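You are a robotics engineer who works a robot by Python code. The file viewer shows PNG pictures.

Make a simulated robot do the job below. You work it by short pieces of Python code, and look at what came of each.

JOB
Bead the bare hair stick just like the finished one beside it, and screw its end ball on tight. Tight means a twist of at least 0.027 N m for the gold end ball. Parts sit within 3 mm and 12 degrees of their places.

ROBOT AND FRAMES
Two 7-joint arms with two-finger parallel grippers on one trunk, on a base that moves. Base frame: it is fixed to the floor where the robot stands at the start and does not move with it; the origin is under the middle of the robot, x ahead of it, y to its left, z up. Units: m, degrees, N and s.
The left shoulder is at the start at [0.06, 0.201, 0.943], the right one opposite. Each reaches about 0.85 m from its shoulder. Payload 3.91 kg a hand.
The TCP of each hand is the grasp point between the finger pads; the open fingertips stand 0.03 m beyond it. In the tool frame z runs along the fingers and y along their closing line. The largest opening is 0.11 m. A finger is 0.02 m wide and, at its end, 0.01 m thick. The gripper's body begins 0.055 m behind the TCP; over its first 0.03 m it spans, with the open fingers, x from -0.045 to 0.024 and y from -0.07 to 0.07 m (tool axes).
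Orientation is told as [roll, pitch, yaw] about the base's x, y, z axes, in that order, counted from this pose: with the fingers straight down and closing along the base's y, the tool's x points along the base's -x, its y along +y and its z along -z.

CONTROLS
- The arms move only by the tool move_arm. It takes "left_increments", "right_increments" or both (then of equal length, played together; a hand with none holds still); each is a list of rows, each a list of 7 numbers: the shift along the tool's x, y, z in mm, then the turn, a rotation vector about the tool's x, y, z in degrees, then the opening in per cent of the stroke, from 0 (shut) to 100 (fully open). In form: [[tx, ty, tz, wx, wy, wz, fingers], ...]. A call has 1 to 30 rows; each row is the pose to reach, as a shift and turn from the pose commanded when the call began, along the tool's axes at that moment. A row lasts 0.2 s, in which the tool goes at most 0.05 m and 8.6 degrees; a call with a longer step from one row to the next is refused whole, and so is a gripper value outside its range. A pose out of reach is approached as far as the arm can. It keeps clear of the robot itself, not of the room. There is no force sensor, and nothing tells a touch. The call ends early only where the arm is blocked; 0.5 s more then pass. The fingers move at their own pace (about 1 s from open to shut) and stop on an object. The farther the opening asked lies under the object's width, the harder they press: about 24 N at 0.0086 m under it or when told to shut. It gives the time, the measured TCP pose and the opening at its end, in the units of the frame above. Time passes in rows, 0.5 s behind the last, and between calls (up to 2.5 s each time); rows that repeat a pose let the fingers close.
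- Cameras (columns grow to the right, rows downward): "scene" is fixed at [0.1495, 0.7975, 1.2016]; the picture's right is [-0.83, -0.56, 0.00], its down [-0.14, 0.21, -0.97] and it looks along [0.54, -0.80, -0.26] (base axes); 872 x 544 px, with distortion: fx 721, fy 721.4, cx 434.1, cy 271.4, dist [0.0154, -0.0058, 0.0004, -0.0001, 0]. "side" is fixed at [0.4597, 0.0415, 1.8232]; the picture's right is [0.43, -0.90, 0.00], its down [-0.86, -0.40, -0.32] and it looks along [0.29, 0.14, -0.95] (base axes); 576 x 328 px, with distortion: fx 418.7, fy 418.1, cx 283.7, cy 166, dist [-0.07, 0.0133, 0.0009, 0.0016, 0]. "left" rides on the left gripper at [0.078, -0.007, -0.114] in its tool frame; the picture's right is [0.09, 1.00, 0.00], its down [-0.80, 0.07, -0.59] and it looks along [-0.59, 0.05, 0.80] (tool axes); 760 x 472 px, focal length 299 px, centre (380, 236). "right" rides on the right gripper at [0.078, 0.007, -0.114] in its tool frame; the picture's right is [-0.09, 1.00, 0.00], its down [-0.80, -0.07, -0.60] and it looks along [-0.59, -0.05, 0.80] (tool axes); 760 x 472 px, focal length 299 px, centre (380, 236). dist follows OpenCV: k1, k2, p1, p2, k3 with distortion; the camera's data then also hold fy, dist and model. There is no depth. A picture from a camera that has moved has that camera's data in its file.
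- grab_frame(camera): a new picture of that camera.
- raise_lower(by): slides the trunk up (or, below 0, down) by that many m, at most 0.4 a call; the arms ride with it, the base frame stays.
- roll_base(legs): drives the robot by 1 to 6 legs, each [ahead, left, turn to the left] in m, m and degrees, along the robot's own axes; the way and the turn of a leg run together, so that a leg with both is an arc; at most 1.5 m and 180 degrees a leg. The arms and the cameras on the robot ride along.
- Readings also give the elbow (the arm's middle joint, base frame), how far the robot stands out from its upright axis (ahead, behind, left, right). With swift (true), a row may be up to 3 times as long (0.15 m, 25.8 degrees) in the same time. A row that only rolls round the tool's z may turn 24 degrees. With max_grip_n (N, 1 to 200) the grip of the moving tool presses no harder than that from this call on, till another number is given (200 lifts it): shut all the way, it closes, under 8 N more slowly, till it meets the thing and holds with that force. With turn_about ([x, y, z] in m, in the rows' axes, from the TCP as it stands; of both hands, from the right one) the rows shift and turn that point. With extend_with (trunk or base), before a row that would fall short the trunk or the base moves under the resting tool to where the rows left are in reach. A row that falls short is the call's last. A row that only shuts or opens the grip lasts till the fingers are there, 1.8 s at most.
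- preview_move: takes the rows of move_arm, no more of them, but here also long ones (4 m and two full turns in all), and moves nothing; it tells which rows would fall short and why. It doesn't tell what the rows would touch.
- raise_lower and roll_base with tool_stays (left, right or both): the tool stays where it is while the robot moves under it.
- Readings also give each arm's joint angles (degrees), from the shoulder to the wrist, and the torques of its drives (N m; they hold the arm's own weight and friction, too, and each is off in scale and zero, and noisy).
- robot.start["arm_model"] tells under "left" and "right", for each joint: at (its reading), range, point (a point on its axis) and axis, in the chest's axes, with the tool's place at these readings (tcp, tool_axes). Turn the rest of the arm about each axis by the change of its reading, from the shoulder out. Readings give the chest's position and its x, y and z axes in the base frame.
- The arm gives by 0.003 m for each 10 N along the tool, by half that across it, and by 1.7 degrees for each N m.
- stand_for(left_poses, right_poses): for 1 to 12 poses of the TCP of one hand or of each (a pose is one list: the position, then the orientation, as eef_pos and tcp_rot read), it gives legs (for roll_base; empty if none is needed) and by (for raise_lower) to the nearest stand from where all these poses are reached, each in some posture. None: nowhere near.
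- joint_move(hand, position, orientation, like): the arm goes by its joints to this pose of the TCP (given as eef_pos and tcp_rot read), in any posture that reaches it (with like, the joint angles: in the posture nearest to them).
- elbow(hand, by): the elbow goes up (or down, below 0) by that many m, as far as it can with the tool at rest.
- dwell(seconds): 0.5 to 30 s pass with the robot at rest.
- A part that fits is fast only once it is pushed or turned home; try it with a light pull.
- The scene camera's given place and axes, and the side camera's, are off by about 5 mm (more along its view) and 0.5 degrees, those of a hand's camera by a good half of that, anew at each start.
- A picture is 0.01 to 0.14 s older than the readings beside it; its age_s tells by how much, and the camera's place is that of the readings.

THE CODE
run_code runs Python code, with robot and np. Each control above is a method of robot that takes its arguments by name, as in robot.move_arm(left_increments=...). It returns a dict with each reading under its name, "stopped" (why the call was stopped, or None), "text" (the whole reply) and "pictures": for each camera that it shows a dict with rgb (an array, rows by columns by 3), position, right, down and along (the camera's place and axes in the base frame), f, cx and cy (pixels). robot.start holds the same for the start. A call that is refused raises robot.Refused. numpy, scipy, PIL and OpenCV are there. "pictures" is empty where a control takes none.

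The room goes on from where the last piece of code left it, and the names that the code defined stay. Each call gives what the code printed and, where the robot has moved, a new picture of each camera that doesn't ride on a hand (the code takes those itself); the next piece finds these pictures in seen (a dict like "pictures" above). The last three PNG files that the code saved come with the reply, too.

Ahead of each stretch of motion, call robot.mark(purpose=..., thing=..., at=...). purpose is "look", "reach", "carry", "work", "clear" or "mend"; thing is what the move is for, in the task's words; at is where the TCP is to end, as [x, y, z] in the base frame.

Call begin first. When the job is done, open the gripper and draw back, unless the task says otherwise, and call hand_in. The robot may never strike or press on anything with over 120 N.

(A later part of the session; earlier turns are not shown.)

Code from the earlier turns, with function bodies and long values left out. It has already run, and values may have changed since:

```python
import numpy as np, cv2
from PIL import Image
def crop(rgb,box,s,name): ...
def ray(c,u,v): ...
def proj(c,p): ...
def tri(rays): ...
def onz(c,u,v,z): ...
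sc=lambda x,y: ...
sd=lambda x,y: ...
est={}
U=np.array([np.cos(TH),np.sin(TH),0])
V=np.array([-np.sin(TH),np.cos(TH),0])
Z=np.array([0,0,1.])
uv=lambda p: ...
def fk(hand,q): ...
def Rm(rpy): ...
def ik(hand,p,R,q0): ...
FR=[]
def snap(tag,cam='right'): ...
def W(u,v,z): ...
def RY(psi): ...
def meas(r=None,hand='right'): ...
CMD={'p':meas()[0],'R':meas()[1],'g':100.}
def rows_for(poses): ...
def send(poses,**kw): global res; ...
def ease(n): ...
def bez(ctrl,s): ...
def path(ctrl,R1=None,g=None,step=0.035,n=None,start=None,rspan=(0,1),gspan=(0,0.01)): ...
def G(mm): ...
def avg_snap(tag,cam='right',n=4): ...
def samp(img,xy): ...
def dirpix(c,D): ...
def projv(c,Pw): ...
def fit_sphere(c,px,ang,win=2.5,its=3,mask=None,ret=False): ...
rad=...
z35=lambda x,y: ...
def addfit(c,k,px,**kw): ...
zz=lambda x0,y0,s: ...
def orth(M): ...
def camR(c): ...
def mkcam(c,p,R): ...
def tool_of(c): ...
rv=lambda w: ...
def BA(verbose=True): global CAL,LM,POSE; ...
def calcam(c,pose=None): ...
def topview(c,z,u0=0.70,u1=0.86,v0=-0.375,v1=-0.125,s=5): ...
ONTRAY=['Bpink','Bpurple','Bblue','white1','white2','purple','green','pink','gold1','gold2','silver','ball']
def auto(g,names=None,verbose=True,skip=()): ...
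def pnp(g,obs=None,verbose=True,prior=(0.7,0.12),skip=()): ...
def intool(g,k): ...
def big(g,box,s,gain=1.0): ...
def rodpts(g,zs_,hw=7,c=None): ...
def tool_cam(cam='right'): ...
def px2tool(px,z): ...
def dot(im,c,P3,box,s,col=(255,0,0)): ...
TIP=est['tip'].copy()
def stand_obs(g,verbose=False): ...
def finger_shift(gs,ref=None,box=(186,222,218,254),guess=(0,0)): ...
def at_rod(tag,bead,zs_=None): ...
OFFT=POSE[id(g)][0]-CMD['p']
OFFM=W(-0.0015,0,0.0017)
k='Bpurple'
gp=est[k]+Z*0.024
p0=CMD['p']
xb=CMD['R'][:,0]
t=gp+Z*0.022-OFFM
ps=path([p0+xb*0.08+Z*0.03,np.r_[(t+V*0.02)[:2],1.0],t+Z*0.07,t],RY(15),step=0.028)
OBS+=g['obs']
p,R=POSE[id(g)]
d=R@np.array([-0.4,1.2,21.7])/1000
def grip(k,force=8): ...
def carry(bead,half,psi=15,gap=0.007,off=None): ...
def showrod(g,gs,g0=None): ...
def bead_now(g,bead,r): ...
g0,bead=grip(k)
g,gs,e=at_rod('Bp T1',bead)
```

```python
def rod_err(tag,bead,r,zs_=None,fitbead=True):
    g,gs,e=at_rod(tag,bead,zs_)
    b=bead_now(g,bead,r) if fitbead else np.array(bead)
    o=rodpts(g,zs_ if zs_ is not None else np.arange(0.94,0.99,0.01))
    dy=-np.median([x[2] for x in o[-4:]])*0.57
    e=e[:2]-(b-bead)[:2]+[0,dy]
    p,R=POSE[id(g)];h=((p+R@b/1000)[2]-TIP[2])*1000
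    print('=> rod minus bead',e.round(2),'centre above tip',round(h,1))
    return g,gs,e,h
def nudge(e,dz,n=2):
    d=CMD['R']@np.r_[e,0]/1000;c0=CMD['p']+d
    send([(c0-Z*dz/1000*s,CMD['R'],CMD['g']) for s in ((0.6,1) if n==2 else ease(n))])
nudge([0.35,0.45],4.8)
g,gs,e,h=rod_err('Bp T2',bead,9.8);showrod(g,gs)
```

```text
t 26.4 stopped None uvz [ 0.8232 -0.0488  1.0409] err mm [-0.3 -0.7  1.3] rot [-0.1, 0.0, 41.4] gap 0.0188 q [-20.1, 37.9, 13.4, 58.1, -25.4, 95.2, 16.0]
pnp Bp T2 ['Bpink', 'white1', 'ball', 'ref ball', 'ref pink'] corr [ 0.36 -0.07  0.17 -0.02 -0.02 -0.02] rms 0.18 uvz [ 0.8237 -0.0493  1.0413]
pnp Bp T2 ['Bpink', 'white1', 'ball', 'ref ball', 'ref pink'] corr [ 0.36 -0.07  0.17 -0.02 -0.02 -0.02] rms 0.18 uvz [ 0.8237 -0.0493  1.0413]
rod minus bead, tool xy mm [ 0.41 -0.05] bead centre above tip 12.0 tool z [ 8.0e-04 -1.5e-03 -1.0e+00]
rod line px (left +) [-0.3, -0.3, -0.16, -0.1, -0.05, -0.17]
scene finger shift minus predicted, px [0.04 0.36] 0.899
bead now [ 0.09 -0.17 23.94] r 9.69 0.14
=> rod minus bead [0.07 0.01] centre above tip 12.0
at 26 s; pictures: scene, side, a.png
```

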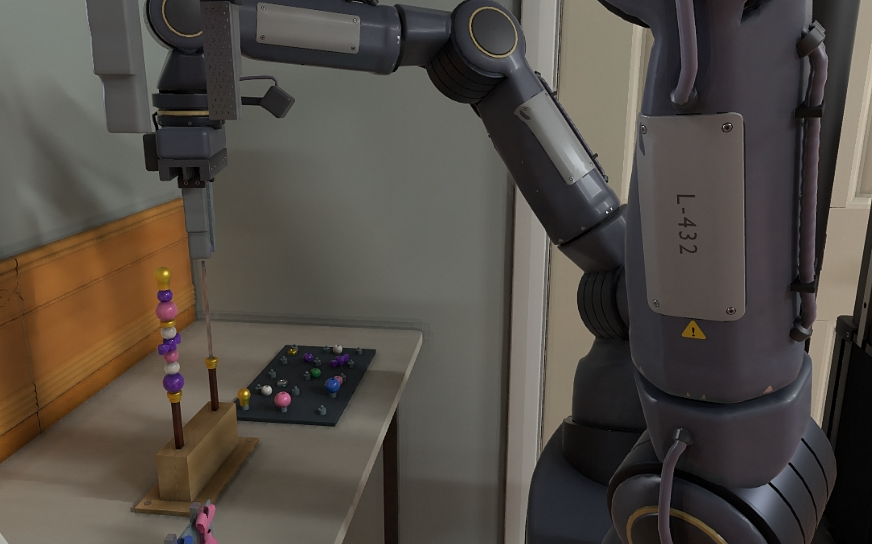

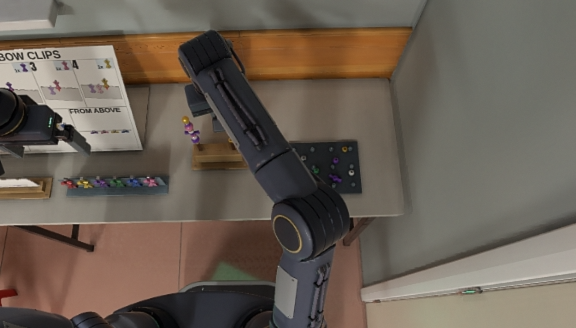

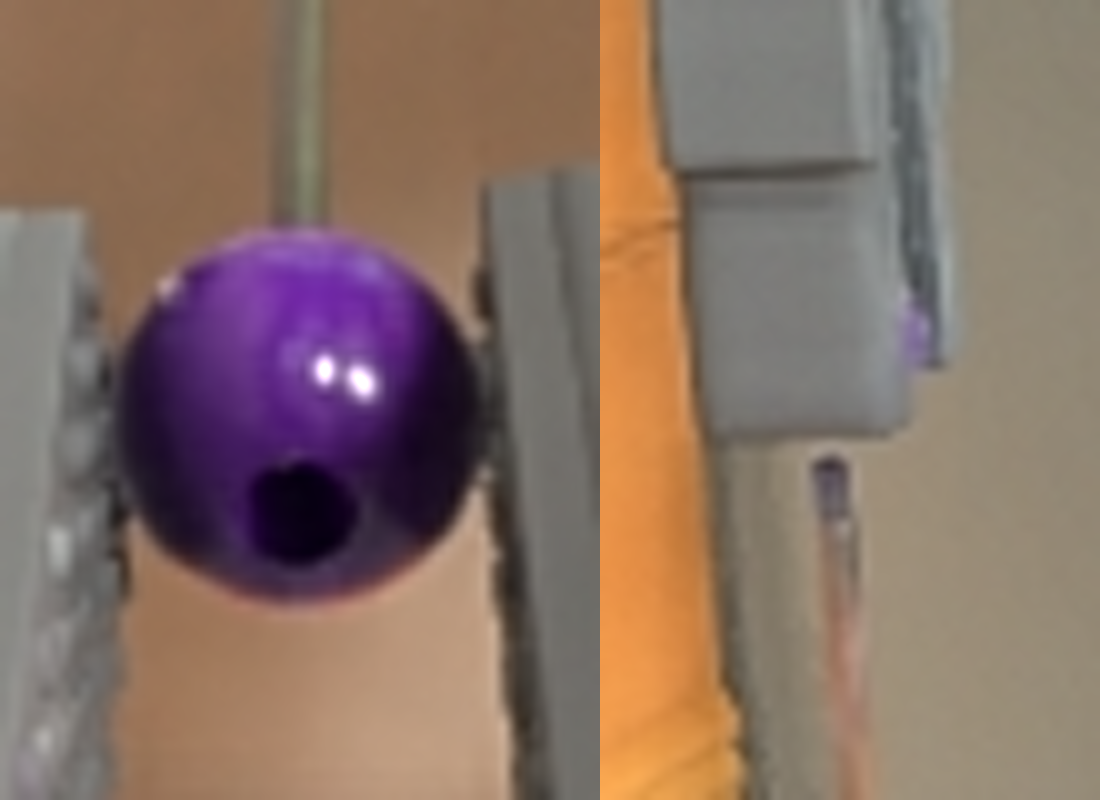

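```python
def slide(total,e=(0,0)):
    c0=CMD['p']+CMD['R']@np.r_[e,0]/1000
    zs=[2,5,9]
    rest=total-9
    if rest>0:
        n=int(np.ceil(rest/11));zs+=list(9+rest*ease(n))
    else: zs=[z for z in zs if z<total]+[total]
    send([(c0-Z*z/1000,CMD['R'],CMD['g']) for z in zs])
OFFT=POSE[id(g)][0]-CMD['p'];print(uv(OFFT))
slide((POSE[id(g)][0][2]-0.974)*1000)
g=avg_snap('Bp T3');gs=avg_snap('Bp T3s','scene');bead_now(g,bead,9.8)
Image.fromarray(np.hstack([big(g,(345,130,415,270),6,1.4),big(gs,(150,260,260,400),6,1.7)])).save('a.png')
```

```text
[ 0.0002 -0.0012  0.0017]
t 28.6 stopped None uvz [ 0.8222 -0.0487  0.9743] err mm [-1.3 -0.6  2. ] rot [-0.1, 0.0, 41.4] gap 0.0188 q [-16.1, 38.4, 14.7, 69.5, -26.9, 83.9, 18.5]
bead now [ 0.07 -0.17 23.94] r 9.68 0.2
at 29 s; pictures: scene, side, a.png
```

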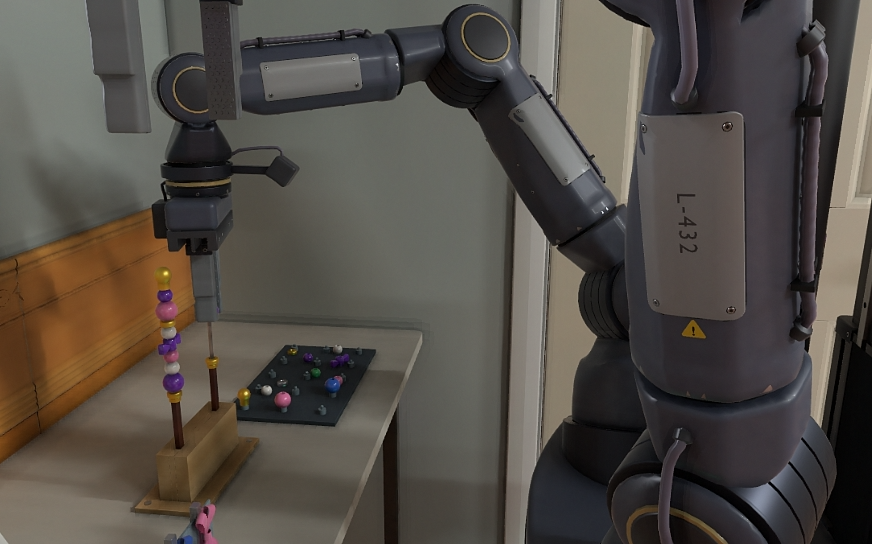

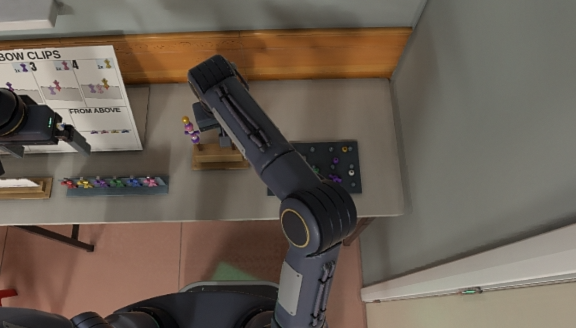

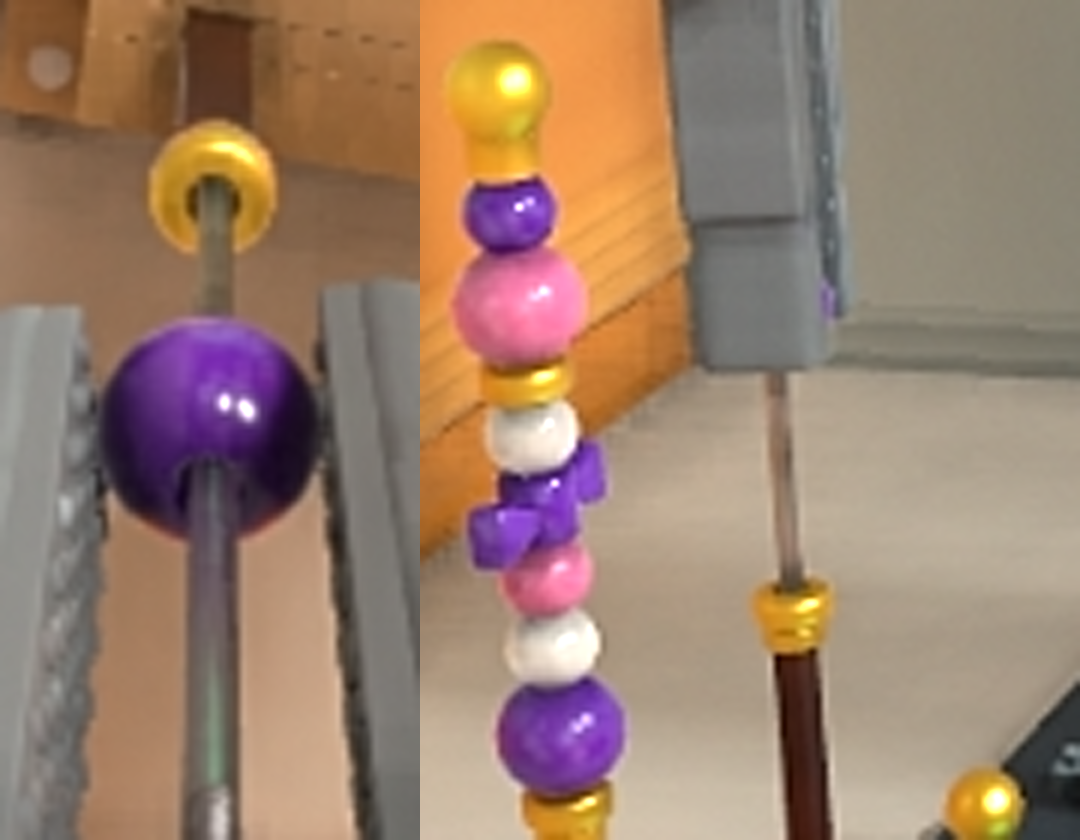

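```python
def release(name,mm):
    robot.mark(purpose='clear',thing=name,at=meas()[0].tolist())
    send([(CMD['p'],CMD['R'],G(mm))])
def goto_bead(k,name,psi,tz,mm,hover=0.018,back=0.055):
    gp=est[k]+Z*tz
    robot.mark(purpose='reach',thing=name,at=gp.tolist())
    p0=CMD['p'];xb=CMD['R'][:,0];R1=RY(psi)
    t=gp+Z*hover-OFFM
    zt=max(p0[2]+0.02,1.0)
    a=p0+xb*back+Z*0.02
    ctrl=[a,np.r_[(a*0.4+t*0.6)[:2],zt+0.01],np.r_[t[:2],zt-0.02],t+Z*0.06,t+Z*0.006]
    ps=path(ctrl,R1,G(mm),step=0.03,rspan=(0.12,0.95),gspan=(0,0.3))+[(t,R1,G(mm))]
    # the rod and the model stick must stay clear of fingers and body
    for p,R,gg in ps:
        for P3,r in ((TIP,0.002),(est['ref ball']+Z*0.008,0.018)):
            q=R.T@(P3-p)
            if q[2]<-0.05:assert max(abs(q[1])-0.075,-0.05-q[0],q[0]-0.1)>r+0.008,('body',uv(p),q)
            elif q[2]<0.035 and P3 is not TIP:assert max(abs(q[1])-0.04,abs(q[0])-0.012)>r+0.005,('finger',uv(p),q)
    print([ (R.T@(TIP-p)*1000).round(0).tolist() for p,R,gg in ps[:4]])
    send(ps)
    g=avg_snap(k+' hover');pnp(g);print(k,'in tool',intool(g,k))
    return g
release('big purple bead',28)
k='white1'
g=goto_bead(k,'white bead',-30,0.025,22)
gs=avg_snap('chk2','scene',n=2)
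Image.fromarray(big(gs,(150,250,260,420),5,1.7)).save('a.png')
Image.fromarray(big(g,(260,100,500,280),4,1.4)).save('b.png')
```

```text
t 29.1 stopped None uvz [ 0.8224 -0.0485  0.9747] err mm [-1.1 -0.4  2.4] rot [-0.1, 0.0, 41.4] gap 0.0278 q [-16.1, 38.4, 14.7, 69.4, -26.9, 84.0, 18.5]
[[-15.0, 2.0, -27.0], [-30.0, 19.0, -19.0], [-33.0, 49.0, -16.0], [-23.0, 84.0, -22.0]]
t 31.8 stopped None uvz [ 0.8217 -0.195   0.8351] err mm [-0.9 -0.4  0.9] rot [-0.4, 0.1, -3.5] gap 0.0222 q [-3.1, 36.8, 0.1, 87.4, -23.8, 59.3, 45.6]
pnp white1 hover ['Bpink', 'Bblue', 'white1', 'white2', 'green', 'pink', 'ball'] corr [-0.53 -1.13  0.41  0.15 -0.02  0.03] rms 0.72 uvz [ 0.8201 -0.1965  0.8357]
white1 in tool [1.000e-02 2.300e+00 4.278e+01]
at 32 s; pictures: scene, side, a.png, b.png
```

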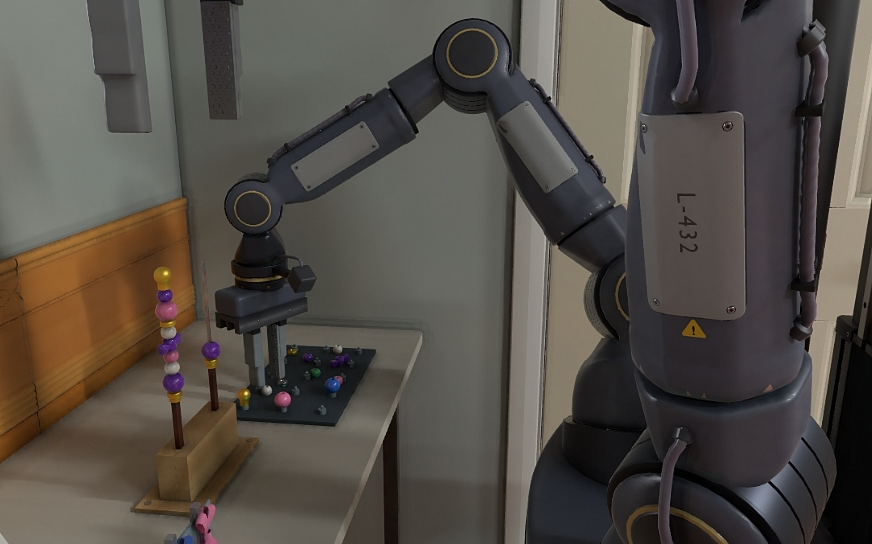

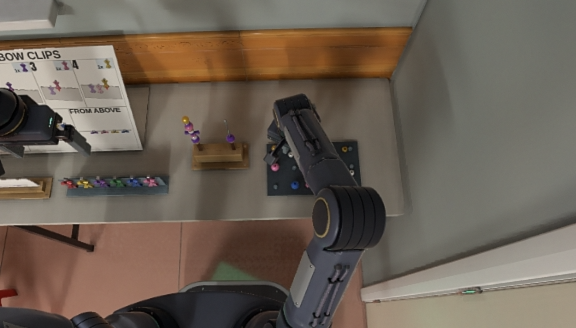

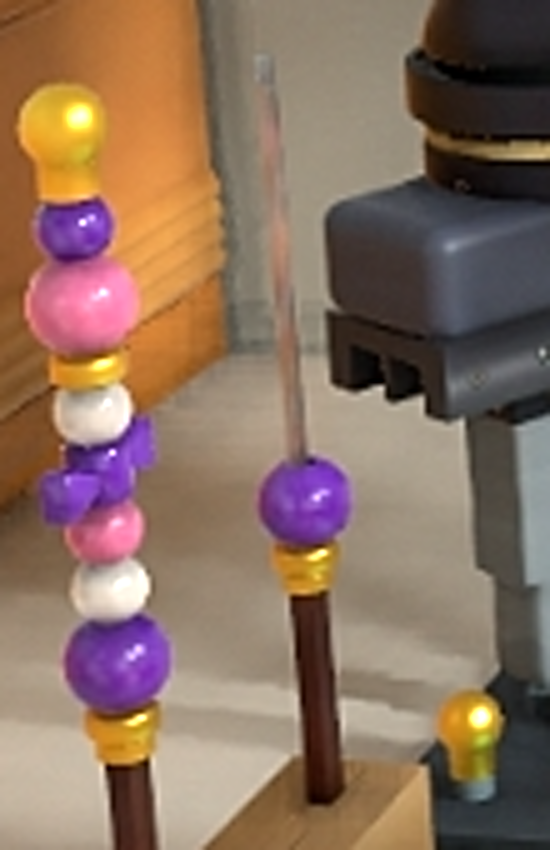

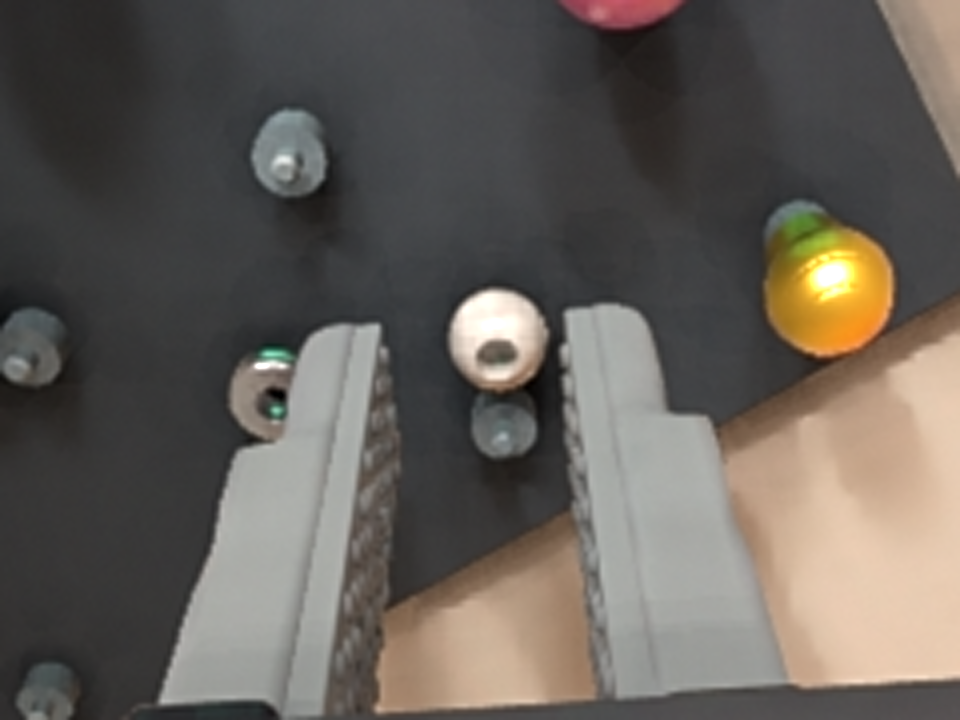

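```python
def descend(g,k,tz,ky=0.85,kx=0.85):
    p,R=POSE[id(g)];b=intool(g,k)
    d=R@np.array([b[0]*kx,(b[1]+0.2)*ky,0])/1000;dz=(b[2]-tz*1000)/1000
    send([(CMD['p']+d*a-Z*dz*s,CMD['R'],CMD['g']) for a,s in((0.8,0.35),(1,0.75),(1,1))])
    g=avg_snap(k+' down');pnp(g);print(k,'in tool',intool(g,k))
    Image.fromarray(big(g,(310,140,450,250),7,1.3)).save('b.png')
    return g
OBS+=g['obs']
g=descend(g,k,0.025)
```

```text
t 32.9 stopped None uvz [ 0.8211 -0.1929  0.8174] err mm [-2.6 -0.1  1. ] rot [-0.4, 0.1, -3.5] gap 0.0222 q [-2.9, 38.6, -0.3, 88.1, -24.2, 56.8, 46.1]
pnp white1 down ['Bpink', 'Bblue', 'white1', 'green', 'pink', 'ball'] corr [ 0.55 -1.12  0.33  0.05 -0.09  0.01] rms 0.69 uvz [ 0.8214 -0.1944  0.8181]
white1 in tool [ 0.15 -0.18 25.21]
at 33 s; pictures: scene, side, b.png
```

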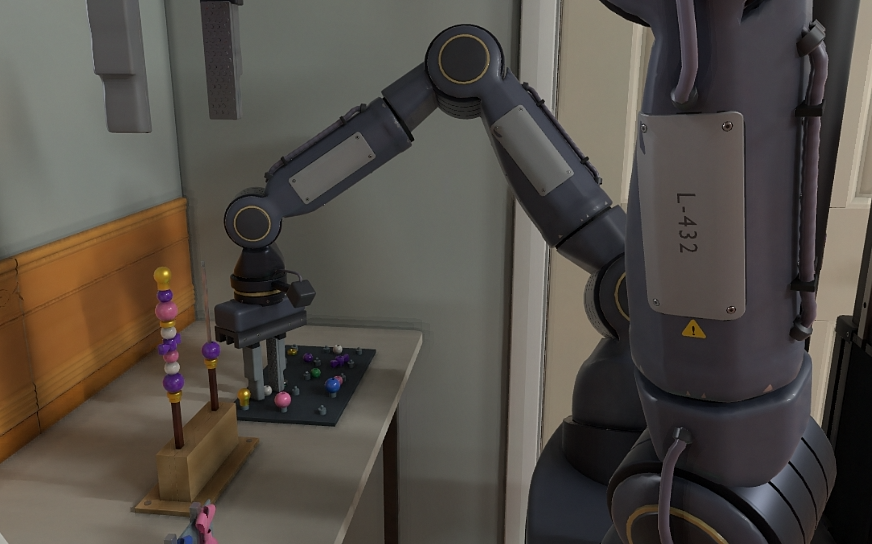

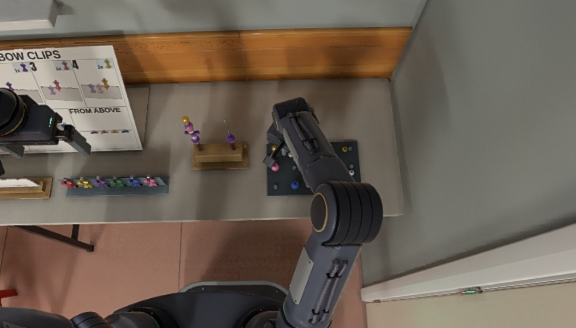

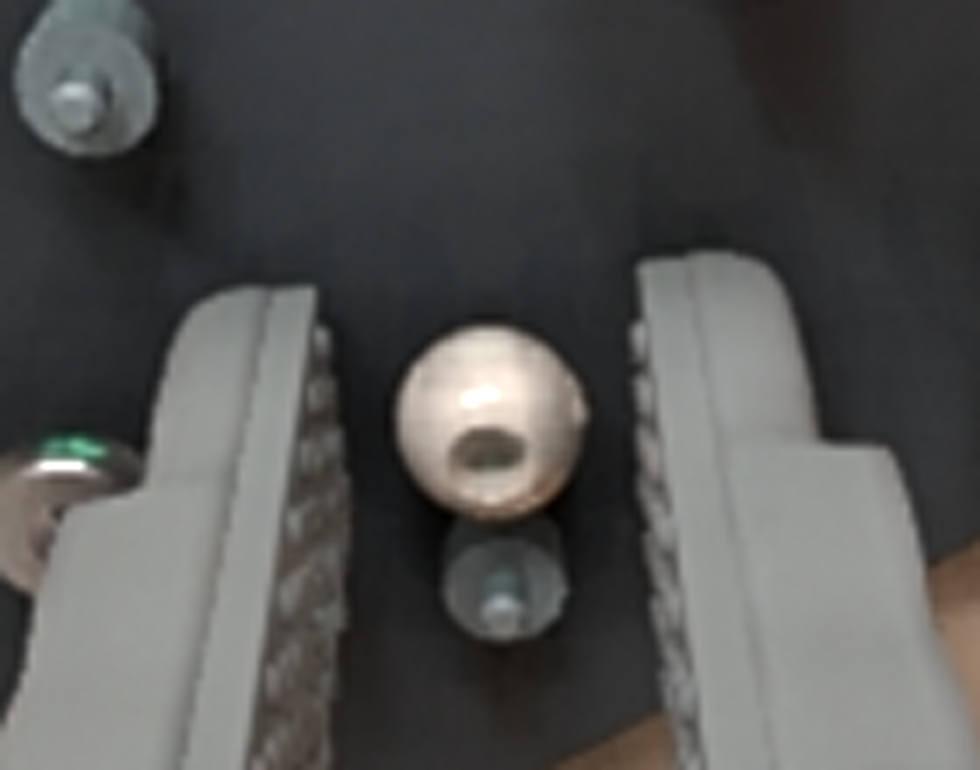

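```python
def rodscene(gs,y0=268,y1=282):
    """centre column of the rod in the scene picture, against the fitted line (px, right +)"""
    c=calcam(gs);a,b=projv(c,np.r_[TIP[:2],0.95]),projv(c,TIP);s=np.linspace(-5,5,81)
    ys=np.arange(y0,y1);xs=a[0]+(b[0]-a[0])*(ys-a[1])/(b[1]-a[1])
    xy=np.stack([xs[:,None]+s,np.repeat(ys[:,None],81,1)],-1).astype(float)
    S=samp(gs['rgbf'],xy);bg=S[:,:10].mean(1)[:,None]*np.linspace(1,0,81)[None,:,None]+S[:,-10:].mean(1)[:,None]*np.linspace(0,1,81)[None,:,None]
    d=np.linalg.norm(S-bg,axis=2).mean(0);d-=np.median(np.r_[d[:12],d[-12:]]);th=0.3*d.max();idx=np.where(d>th)[0]
    return round((s[idx[0]]+s[idx[-1]])/2,2),round(s[idx[-1]]-s[idx[0]],2)
g0,bead=grip(k)
robot.mark(purpose='carry',thing='white bead',at=(TIP+Z*(0.025-0.056)).tolist())
carry(bead,6.4,gap=0.0045)
g,gs,e,h=rod_err('w1 T1',bead,6.8);showrod(g,gs,g0)
for f in FR:
    if f['cam']=='scene':print(f['tag'],rodscene(f),rodscene(f,261,267))
```

```text
t 34.4 stopped None uvz [ 0.8214 -0.1925  0.8179] err mm [-2.3  0.3  1.5] rot [-0.1, -0.1, -3.7] gap 0.013 q [-2.9, 38.5, -0.3, 88.2, -24.2, 56.6, 46.2]
pnp white1 held ['Bpink', 'Bblue', 'green', 'pink', 'ball'] corr [ 0.81 -0.91  0.66  0.01 -0.04  0.06] rms 0.48 uvz [ 0.8217 -0.1941  0.8183]
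held [ 0.29 -0.63 25.41] by picture [ 0.26 -0.1  25.41] e 0.17
t 38.1 stopped None uvz [ 0.823  -0.0485  1.041 ] err mm [-0.7 -0.2  1. ] rot [0.0, 0.2, 41.0] gap 0.013 q [-19.6, 37.9, 14.2, 58.3, -25.7, 95.4, 16.6]
pnp w1 T1 ['Bpink', 'green', 'ball', 'ref ball', 'ref pink'] corr [ 0.58 -0.33 -0.16 -0.04 -0.03 -0.  ] rms 0.24 uvz [ 0.8226 -0.0497  1.0404]
pnp w1 T1 ['Bpink', 'green', 'ball', 'ref ball', 'ref pink'] corr [ 0.58 -0.33 -0.16 -0.04 -0.03 -0.  ] rms 0.24 uvz [ 0.8226 -0.0497  1.0404]
rod minus bead, tool xy mm [-1.33  0.01] bead centre above tip 9.6 tool z [-0.0039 -0.0022 -1.    ]
rod line px (left +) [-0.11, -0.12, 0.0, 0.06, 0.19, 0.2]
scene finger shift minus predicted, px [ 0.34 -0.11] 0.939
bead now [ 0.69 -0.18 25.41] r 6.71 0.22
=> rod minus bead [-1.76  0.03] centre above tip 9.6
S0 (np.float64(-0.31), np.float64(4.38)) (np.float64(-0.44), np.float64(4.38))
S1 (np.float64(-0.44), np.float64(4.38)) (np.float64(-0.38), np.float64(4.25))
S2 (np.float64(-0.31), np.float64(4.38)) (np.float64(-0.38), np.float64(4.25))
S3 (np.float64(-0.62), np.float64(5.5)) (np.float64(-0.06), np.float64(3.12))
T2s (np.float64(-0.31), np.float64(5.88)) (np.float64(-0.19), np.float64(3.38))
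T3s (np.float64(-0.31), np.float64(6.12)) (np.float64(-0.19), np.float64(3.38))
T4s (np.float64(-0.44), np.float64(3.62)) (np.float64(1.0), np.float64(8.0))
T5s (np.float64(4.94), np.float64(0.12)) (np.float64(3.0), np.float64(4.0))
chk1 (np.float64(1.19), np.float64(4.88)) (np.float64(1.38), np.float64(4.5))
Bp T1s (np.float64(-0.31), np.float64(4.62)) (np.float64(-0.38), np.float64(3.5))
Bp T2s (np.float64(-0.25), np.float64(4.25)) (np.float64(-0.31), np.float64(3.62))
Bp T3s (np.float64(0.81), np.float64(8.38)) (np.float64(0.0), np.float64(6.75))
chk2 (np.float64(-0.56), np.float64(4.62)) (np.float64(-0.69), np.float64(4.12))
w1 T1s (np.float64(-0.38), np.float64(5.25)) (np.float64(-0.44), np.float64(3.38))
at 38 s; pictures: scene, side, a.png
```

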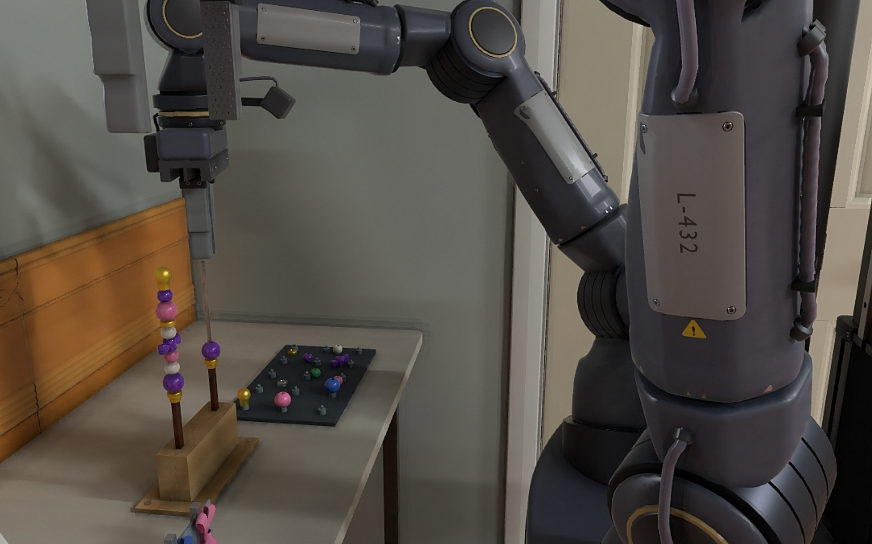

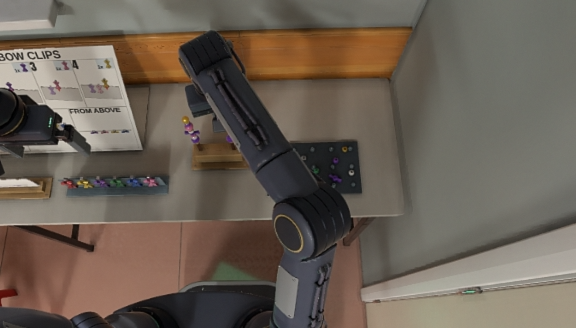

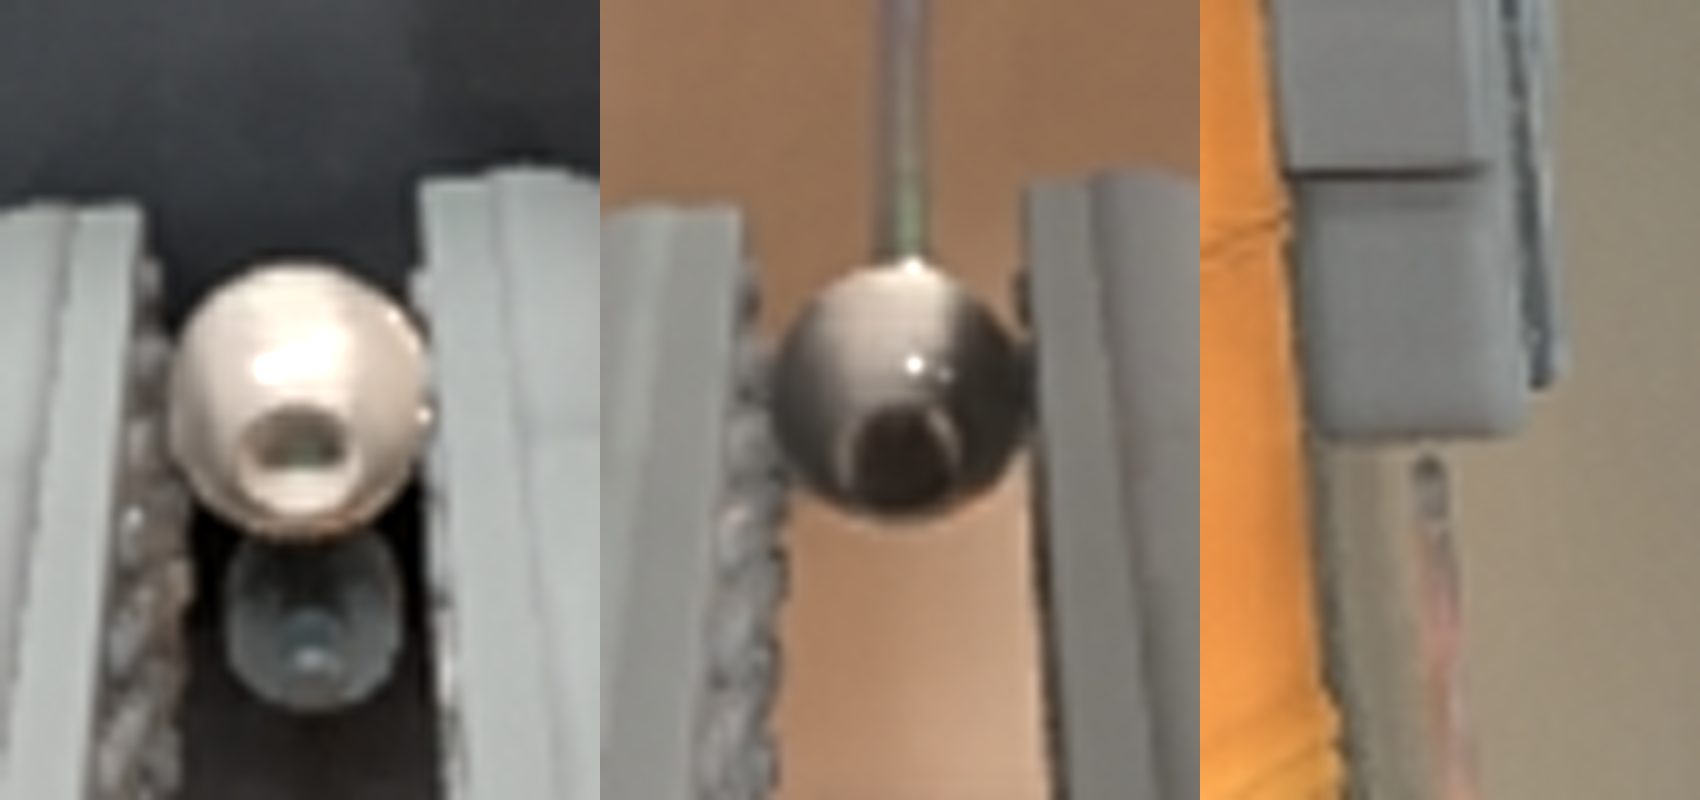

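```python
bead=np.array([0.4,-0.17,25.41])
nudge([-1.55,0.0],1.6)
g,gs,e,h=rod_err('w1 T2',bead,6.8,fitbead=False);showrod(g,gs);print(rodscene(gs))
```

```text
t 38.7 stopped None uvz [ 0.8241 -0.0482  1.0395] err mm [-1.  -0.3  1.1] rot [0.0, 0.2, 41.0] gap 0.013 q [-19.6, 38.3, 14.1, 57.9, -25.8, 95.4, 16.6]
pnp w1 T2 ['Bpink', 'ball', 'ref ball', 'ref pink'] corr [ 0.06  0.09  0.34 -0.01 -0.01  0.01] rms 0.28 uvz [ 0.8241 -0.0492  1.0399]
pnp w1 T2 ['Bpink', 'ball', 'ref ball', 'ref pink'] corr [ 0.06  0.09  0.34 -0.01 -0.01  0.01] rms 0.28 uvz [ 0.8241 -0.0492  1.0399]
rod minus bead, tool xy mm [ 0.08 -0.11] bead centre above tip 9.1 tool z [-0.0031 -0.0013 -1.    ]
rod line px (left +) [0.07, -0.01, -0.14, -0.23, -0.26, -0.27]
scene finger shift minus predicted, px [ 0.42 -0.14] 0.961
=> rod minus bead [0.08 0.03] centre above tip 9.1
(np.float64(-0.69), np.float64(4.62))
at 39 s; pictures: scene, side, a.png
```

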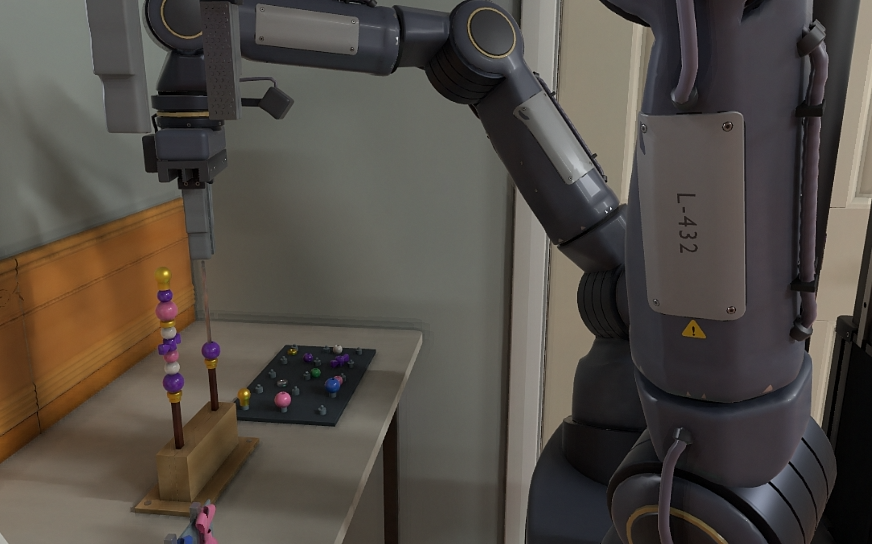

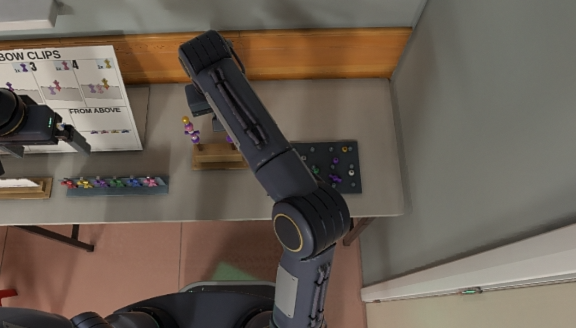

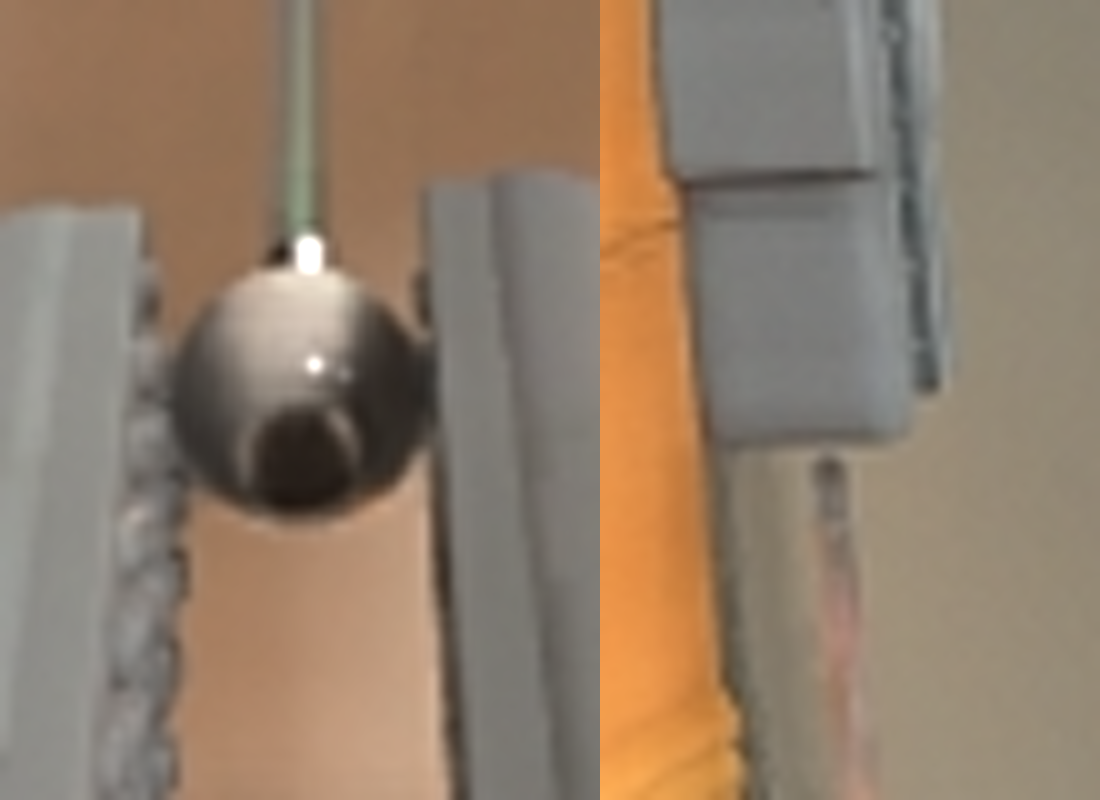

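```python
def slide(total,e=(0,0)):
    c0=CMD['p']+CMD['R']@np.r_[e,0]/1000
    zs=[2,5,9]
    rest=total-9
    if rest>0:
        n=int(np.ceil(rest/11));zs+=list(9+rest*ease(n))
    else: zs=[z for z in zs if z<total]+[total]
    send([(c0-Z*z/1000+U*0.0005*z/66,CMD['R'],CMD['g']) for z in zs])
def after(tag,bead,r):
    g=avg_snap(tag);gs=avg_snap(tag+'s','scene');bead_now(g,bead,r)
    Image.fromarray(np.hstack([big(g,(345,130,415,270),6,1.4),big(gs,(150,260,260,400),6,1.7)])).save('a.png')
    return g,gs
OFFT=POSE[id(g)][0]-CMD['p'];print(uv(OFFT))
slide((POSE[id(g)][0][2]-0.974)*1000,(-0.2,0))
g,gs=after('w1 T3',bead,6.8)
```

```text
[-0.0011 -0.0013  0.0015]
t 40.8 stopped None uvz [ 0.8244 -0.0471  0.9725] err mm [-1.4  0.7  0. ] rot [0.0, 0.2, 41.0] gap 0.013 q [-17.1, 38.9, 13.1, 68.5, -26.0, 84.1, 18.3]
bead now [ 0.62 -0.16 25.41] r 6.69 0.24
at 41 s; pictures: scene, side, a.png
```

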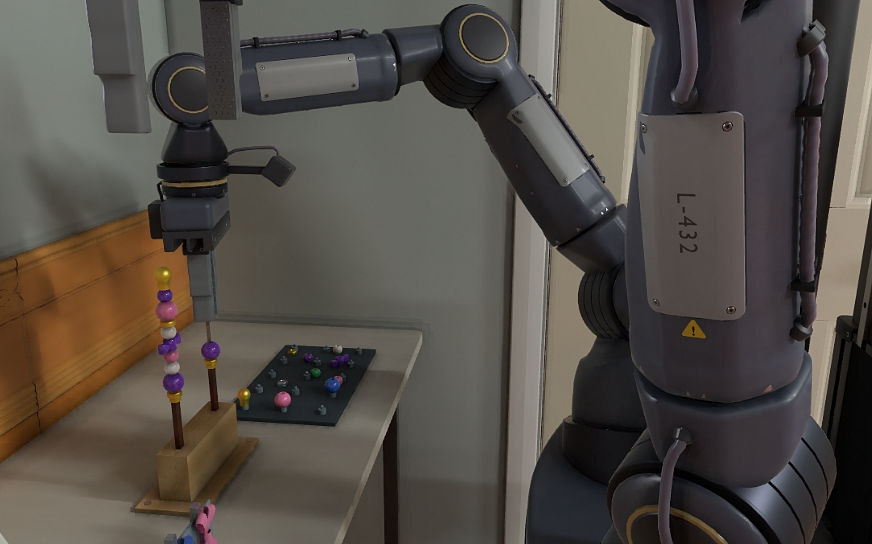

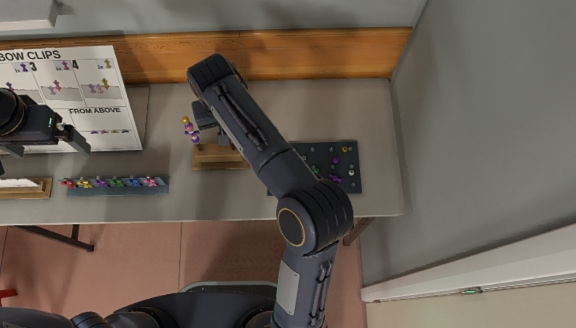

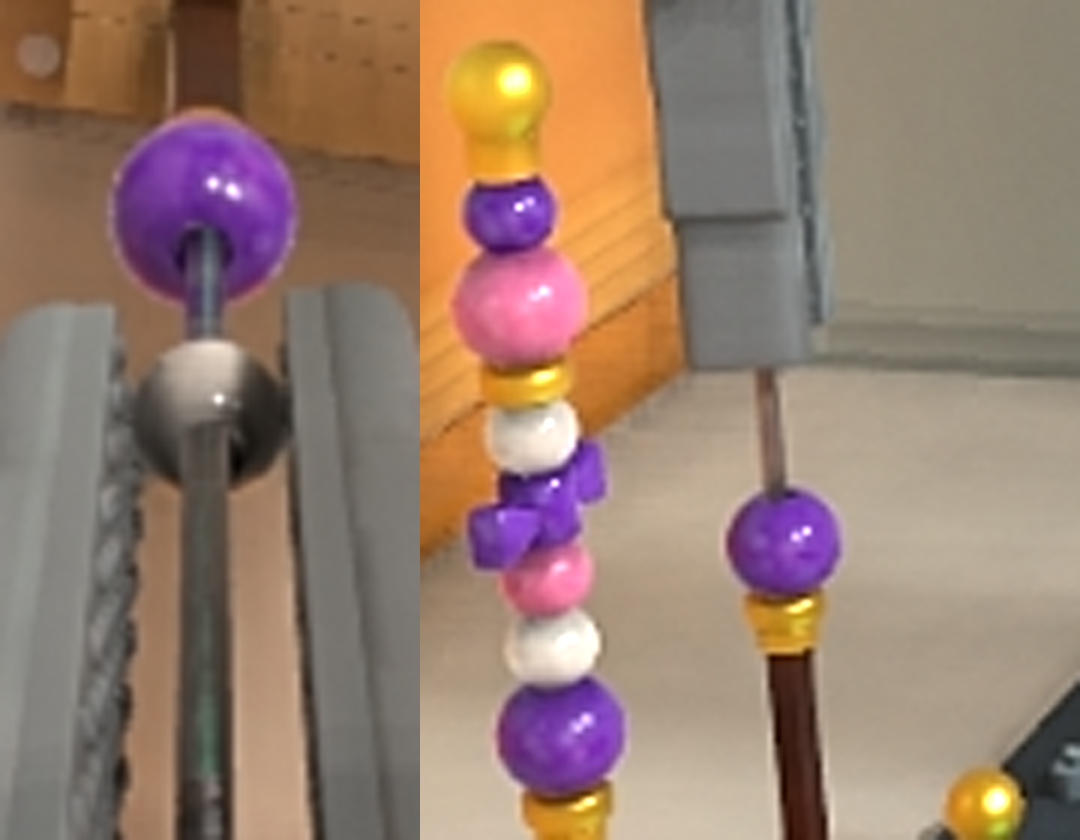

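```python
def slide(total,e=(0,0)):
    c0=CMD['p']+CMD['R']@np.r_[e,0]/1000
    zs=[2,5,9]
    rest=total-9
    if rest>0:
        n=int(np.ceil(rest/11));zs+=list(9+rest*ease(n))
    else: zs=[z for z in zs if z<total]+[total]
    send([(c0-Z*z/1000,CMD['R'],CMD['g']) for z in zs])
def stackpic():
    gs=avg_snap('chk','scene',n=2);print('rod',rodscene(gs),rodscene(gs,261,267))
    Image.fromarray(big(gs,(150,250,260,420),5,1.7)).save('a.png');return gs
OFFM=W(-0.0021,-0.0012,0.0017)
release('white bead',22)
k='pink'
g=goto_bead(k,'small pink bead',76,0.025,22)
stackpic()
Image.fromarray(big(g,(260,100,500,280),4,1.4)).save('b.png')
```

```text
t 41.6 stopped None uvz [ 0.8247 -0.0474  0.9743] err mm [-1.1  0.4  1.8] rot [0.1, 0.2, 41.6] gap 0.0221 q [-17.0, 38.8, 13.2, 68.6, -26.0, 84.2, 17.7]
[[-12.0, 2.0, -28.0], [-31.0, 12.0, -22.0], [-52.0, 24.0, -17.0], [-78.0, 35.0, -16.0]]
t 44.5 stopped None uvz [ 0.7377 -0.2373  0.8341] err mm [-1.5 -1.6  0.3] rot [0.1, 0.1, 102.3] gap 0.0221 q [14.6, 24.8, 15.8, 105.8, -33.3, 55.1, -56.0]
pnp pink hover ['purple', 'green', 'pink'] corr [-0.88  0.17  0.54 -0.01 -0.02  0.05] rms 0.19 uvz [ 0.7368 -0.2369  0.8345]
pink in tool [-0.21 -0.43 41.96]
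rod (np.float64(-0.56), np.float64(4.38)) (np.float64(-0.5), np.float64(4.25))
at 45 s; pictures: scene, side, a.png, b.png
```

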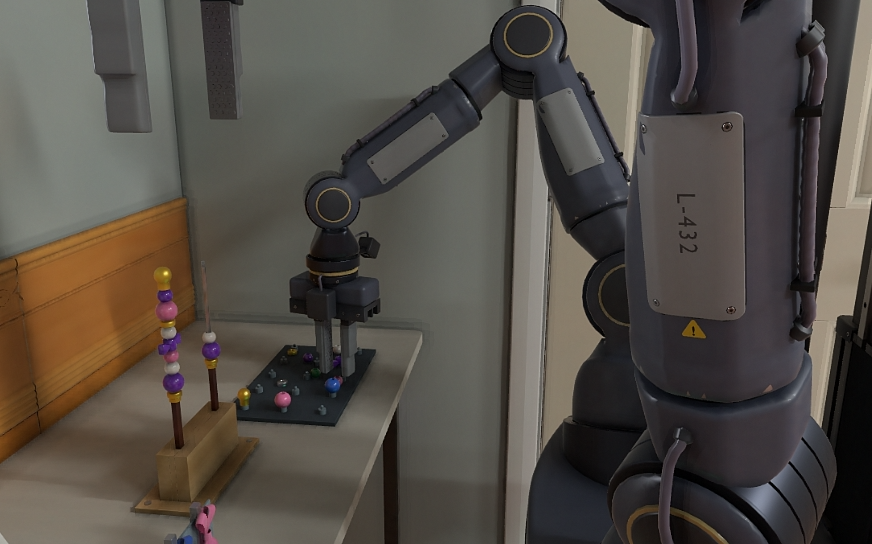

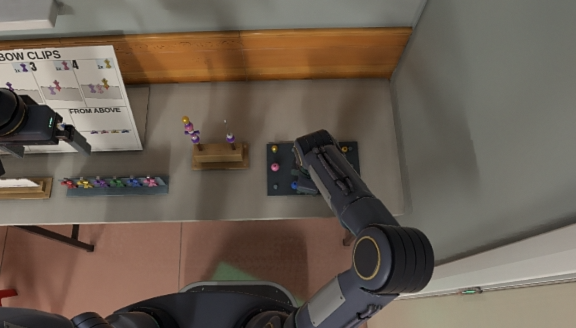

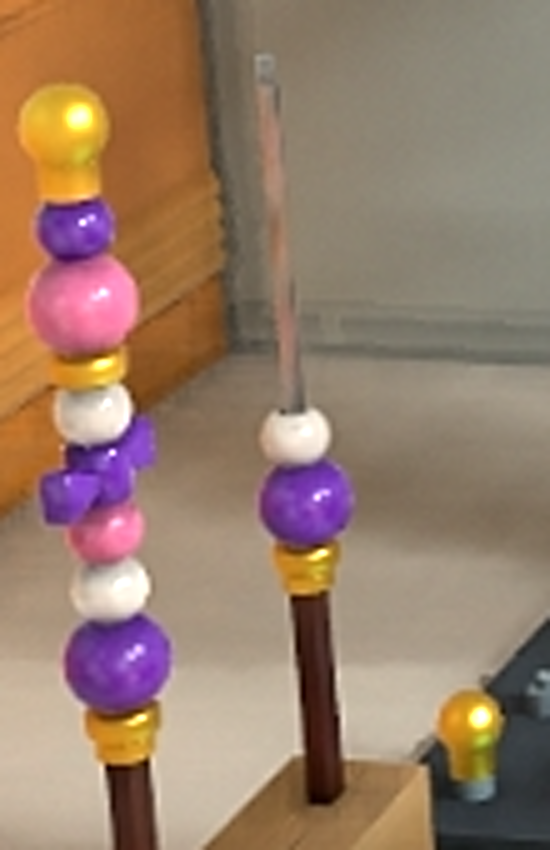

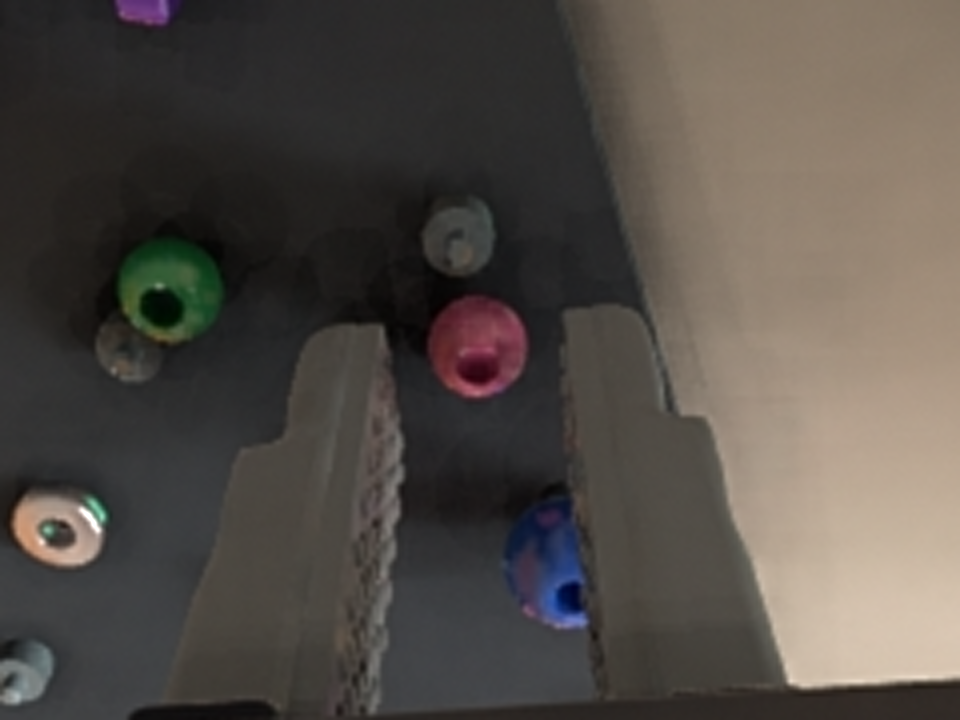

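```python
OBS+=g['obs']
g=descend(g,k,0.025)
b=intool(g,k)
assert abs(b[0])<1.2 and abs(b[1]+.2)<0.8 and 23.8<b[2]<26.5
g0,bead=grip(k)
robot.mark(purpose='carry',thing='small pink bead',at=(TIP+Z*(0.025-0.056)).tolist())
OFFT=W(-0.0006,-0.0012,0.0013)
carry(bead,6.4,gap=0.0045)
g,gs,e,h=rod_err('p T1',bead,6.8);showrod(g,gs,g0);print(rodscene(gs),rodscene(gs,261,267))
```

```text
t 45.6 stopped None uvz [ 0.7367 -0.2353  0.8162] err mm [-2.8  0.2 -0.6] rot [0.1, 0.2, 102.2] gap 0.0221 q [14.6, 26.7, 14.9, 106.7, -34.7, 52.5, -54.8]
pnp pink down ['purple', 'green', 'pink'] corr [ 0.04 -0.23  1.39 -0.02 -0.05  0.08] rms 0.28 uvz [ 0.7373 -0.2366  0.8177]
pink in tool [ 0.2   0.06 25.19]
t 47.2 stopped None uvz [ 0.7365 -0.2358  0.8158] err mm [-3.  -0.2 -1. ] rot [0.0, 0.0, 102.2] gap 0.0135 q [14.8, 26.6, 14.9, 106.8, -34.6, 52.2, -54.9]
pnp pink held ['purple', 'green'] corr [-0.02 -0.01  1.26 -0.01 -0.02 -0.  ] rms 0.23 uvz [ 0.7371 -0.2366  0.8175]
held [ 0.25 -0.19 24.96] by picture [-0.31 -0.11 24.96] e 0.21
t 51.2 stopped None uvz [ 0.8227 -0.048   1.0406] err mm [-1.2  0.4  0.6] rot [0.1, -0.1, 41.2] gap 0.0135 q [-19.3, 37.8, 14.7, 58.3, -25.9, 95.3, 16.6]
pnp p T1 ['Bpink', 'purple', 'ball', 'ref ball', 'ref pink'] corr [0.81 0.36 0.55 0.01 0.01 0.03] rms 0.25 uvz [ 0.8231 -0.0491  1.0417]
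pnp p T1 ['Bpink', 'purple', 'ball', 'ref ball', 'ref pink'] corr [0.81 0.36 0.55 0.01 0.01 0.03] rms 0.25 uvz [ 0.8231 -0.0491  1.0417]
rod minus bead, tool xy mm [-0.04 -0.53] bead centre above tip 11.3 tool z [ 3.0e-04  2.4e-03 -1.0e+00]
rod line px (left +) [0.14, 0.11, 0.09, 0.02, 0.04, -0.11]
scene finger shift minus predicted, px [ 0.14 -0.29] 0.946
bead now [-0.09 -0.19 24.96] r 6.7 0.26
=> rod minus bead [-0.25 -0.46] centre above tip 11.3
(np.float64(-0.69), np.float64(5.12)) (np.float64(-0.25), np.float64(3.25))
at 51 s; pictures: scene, side, b.png, a.png
```

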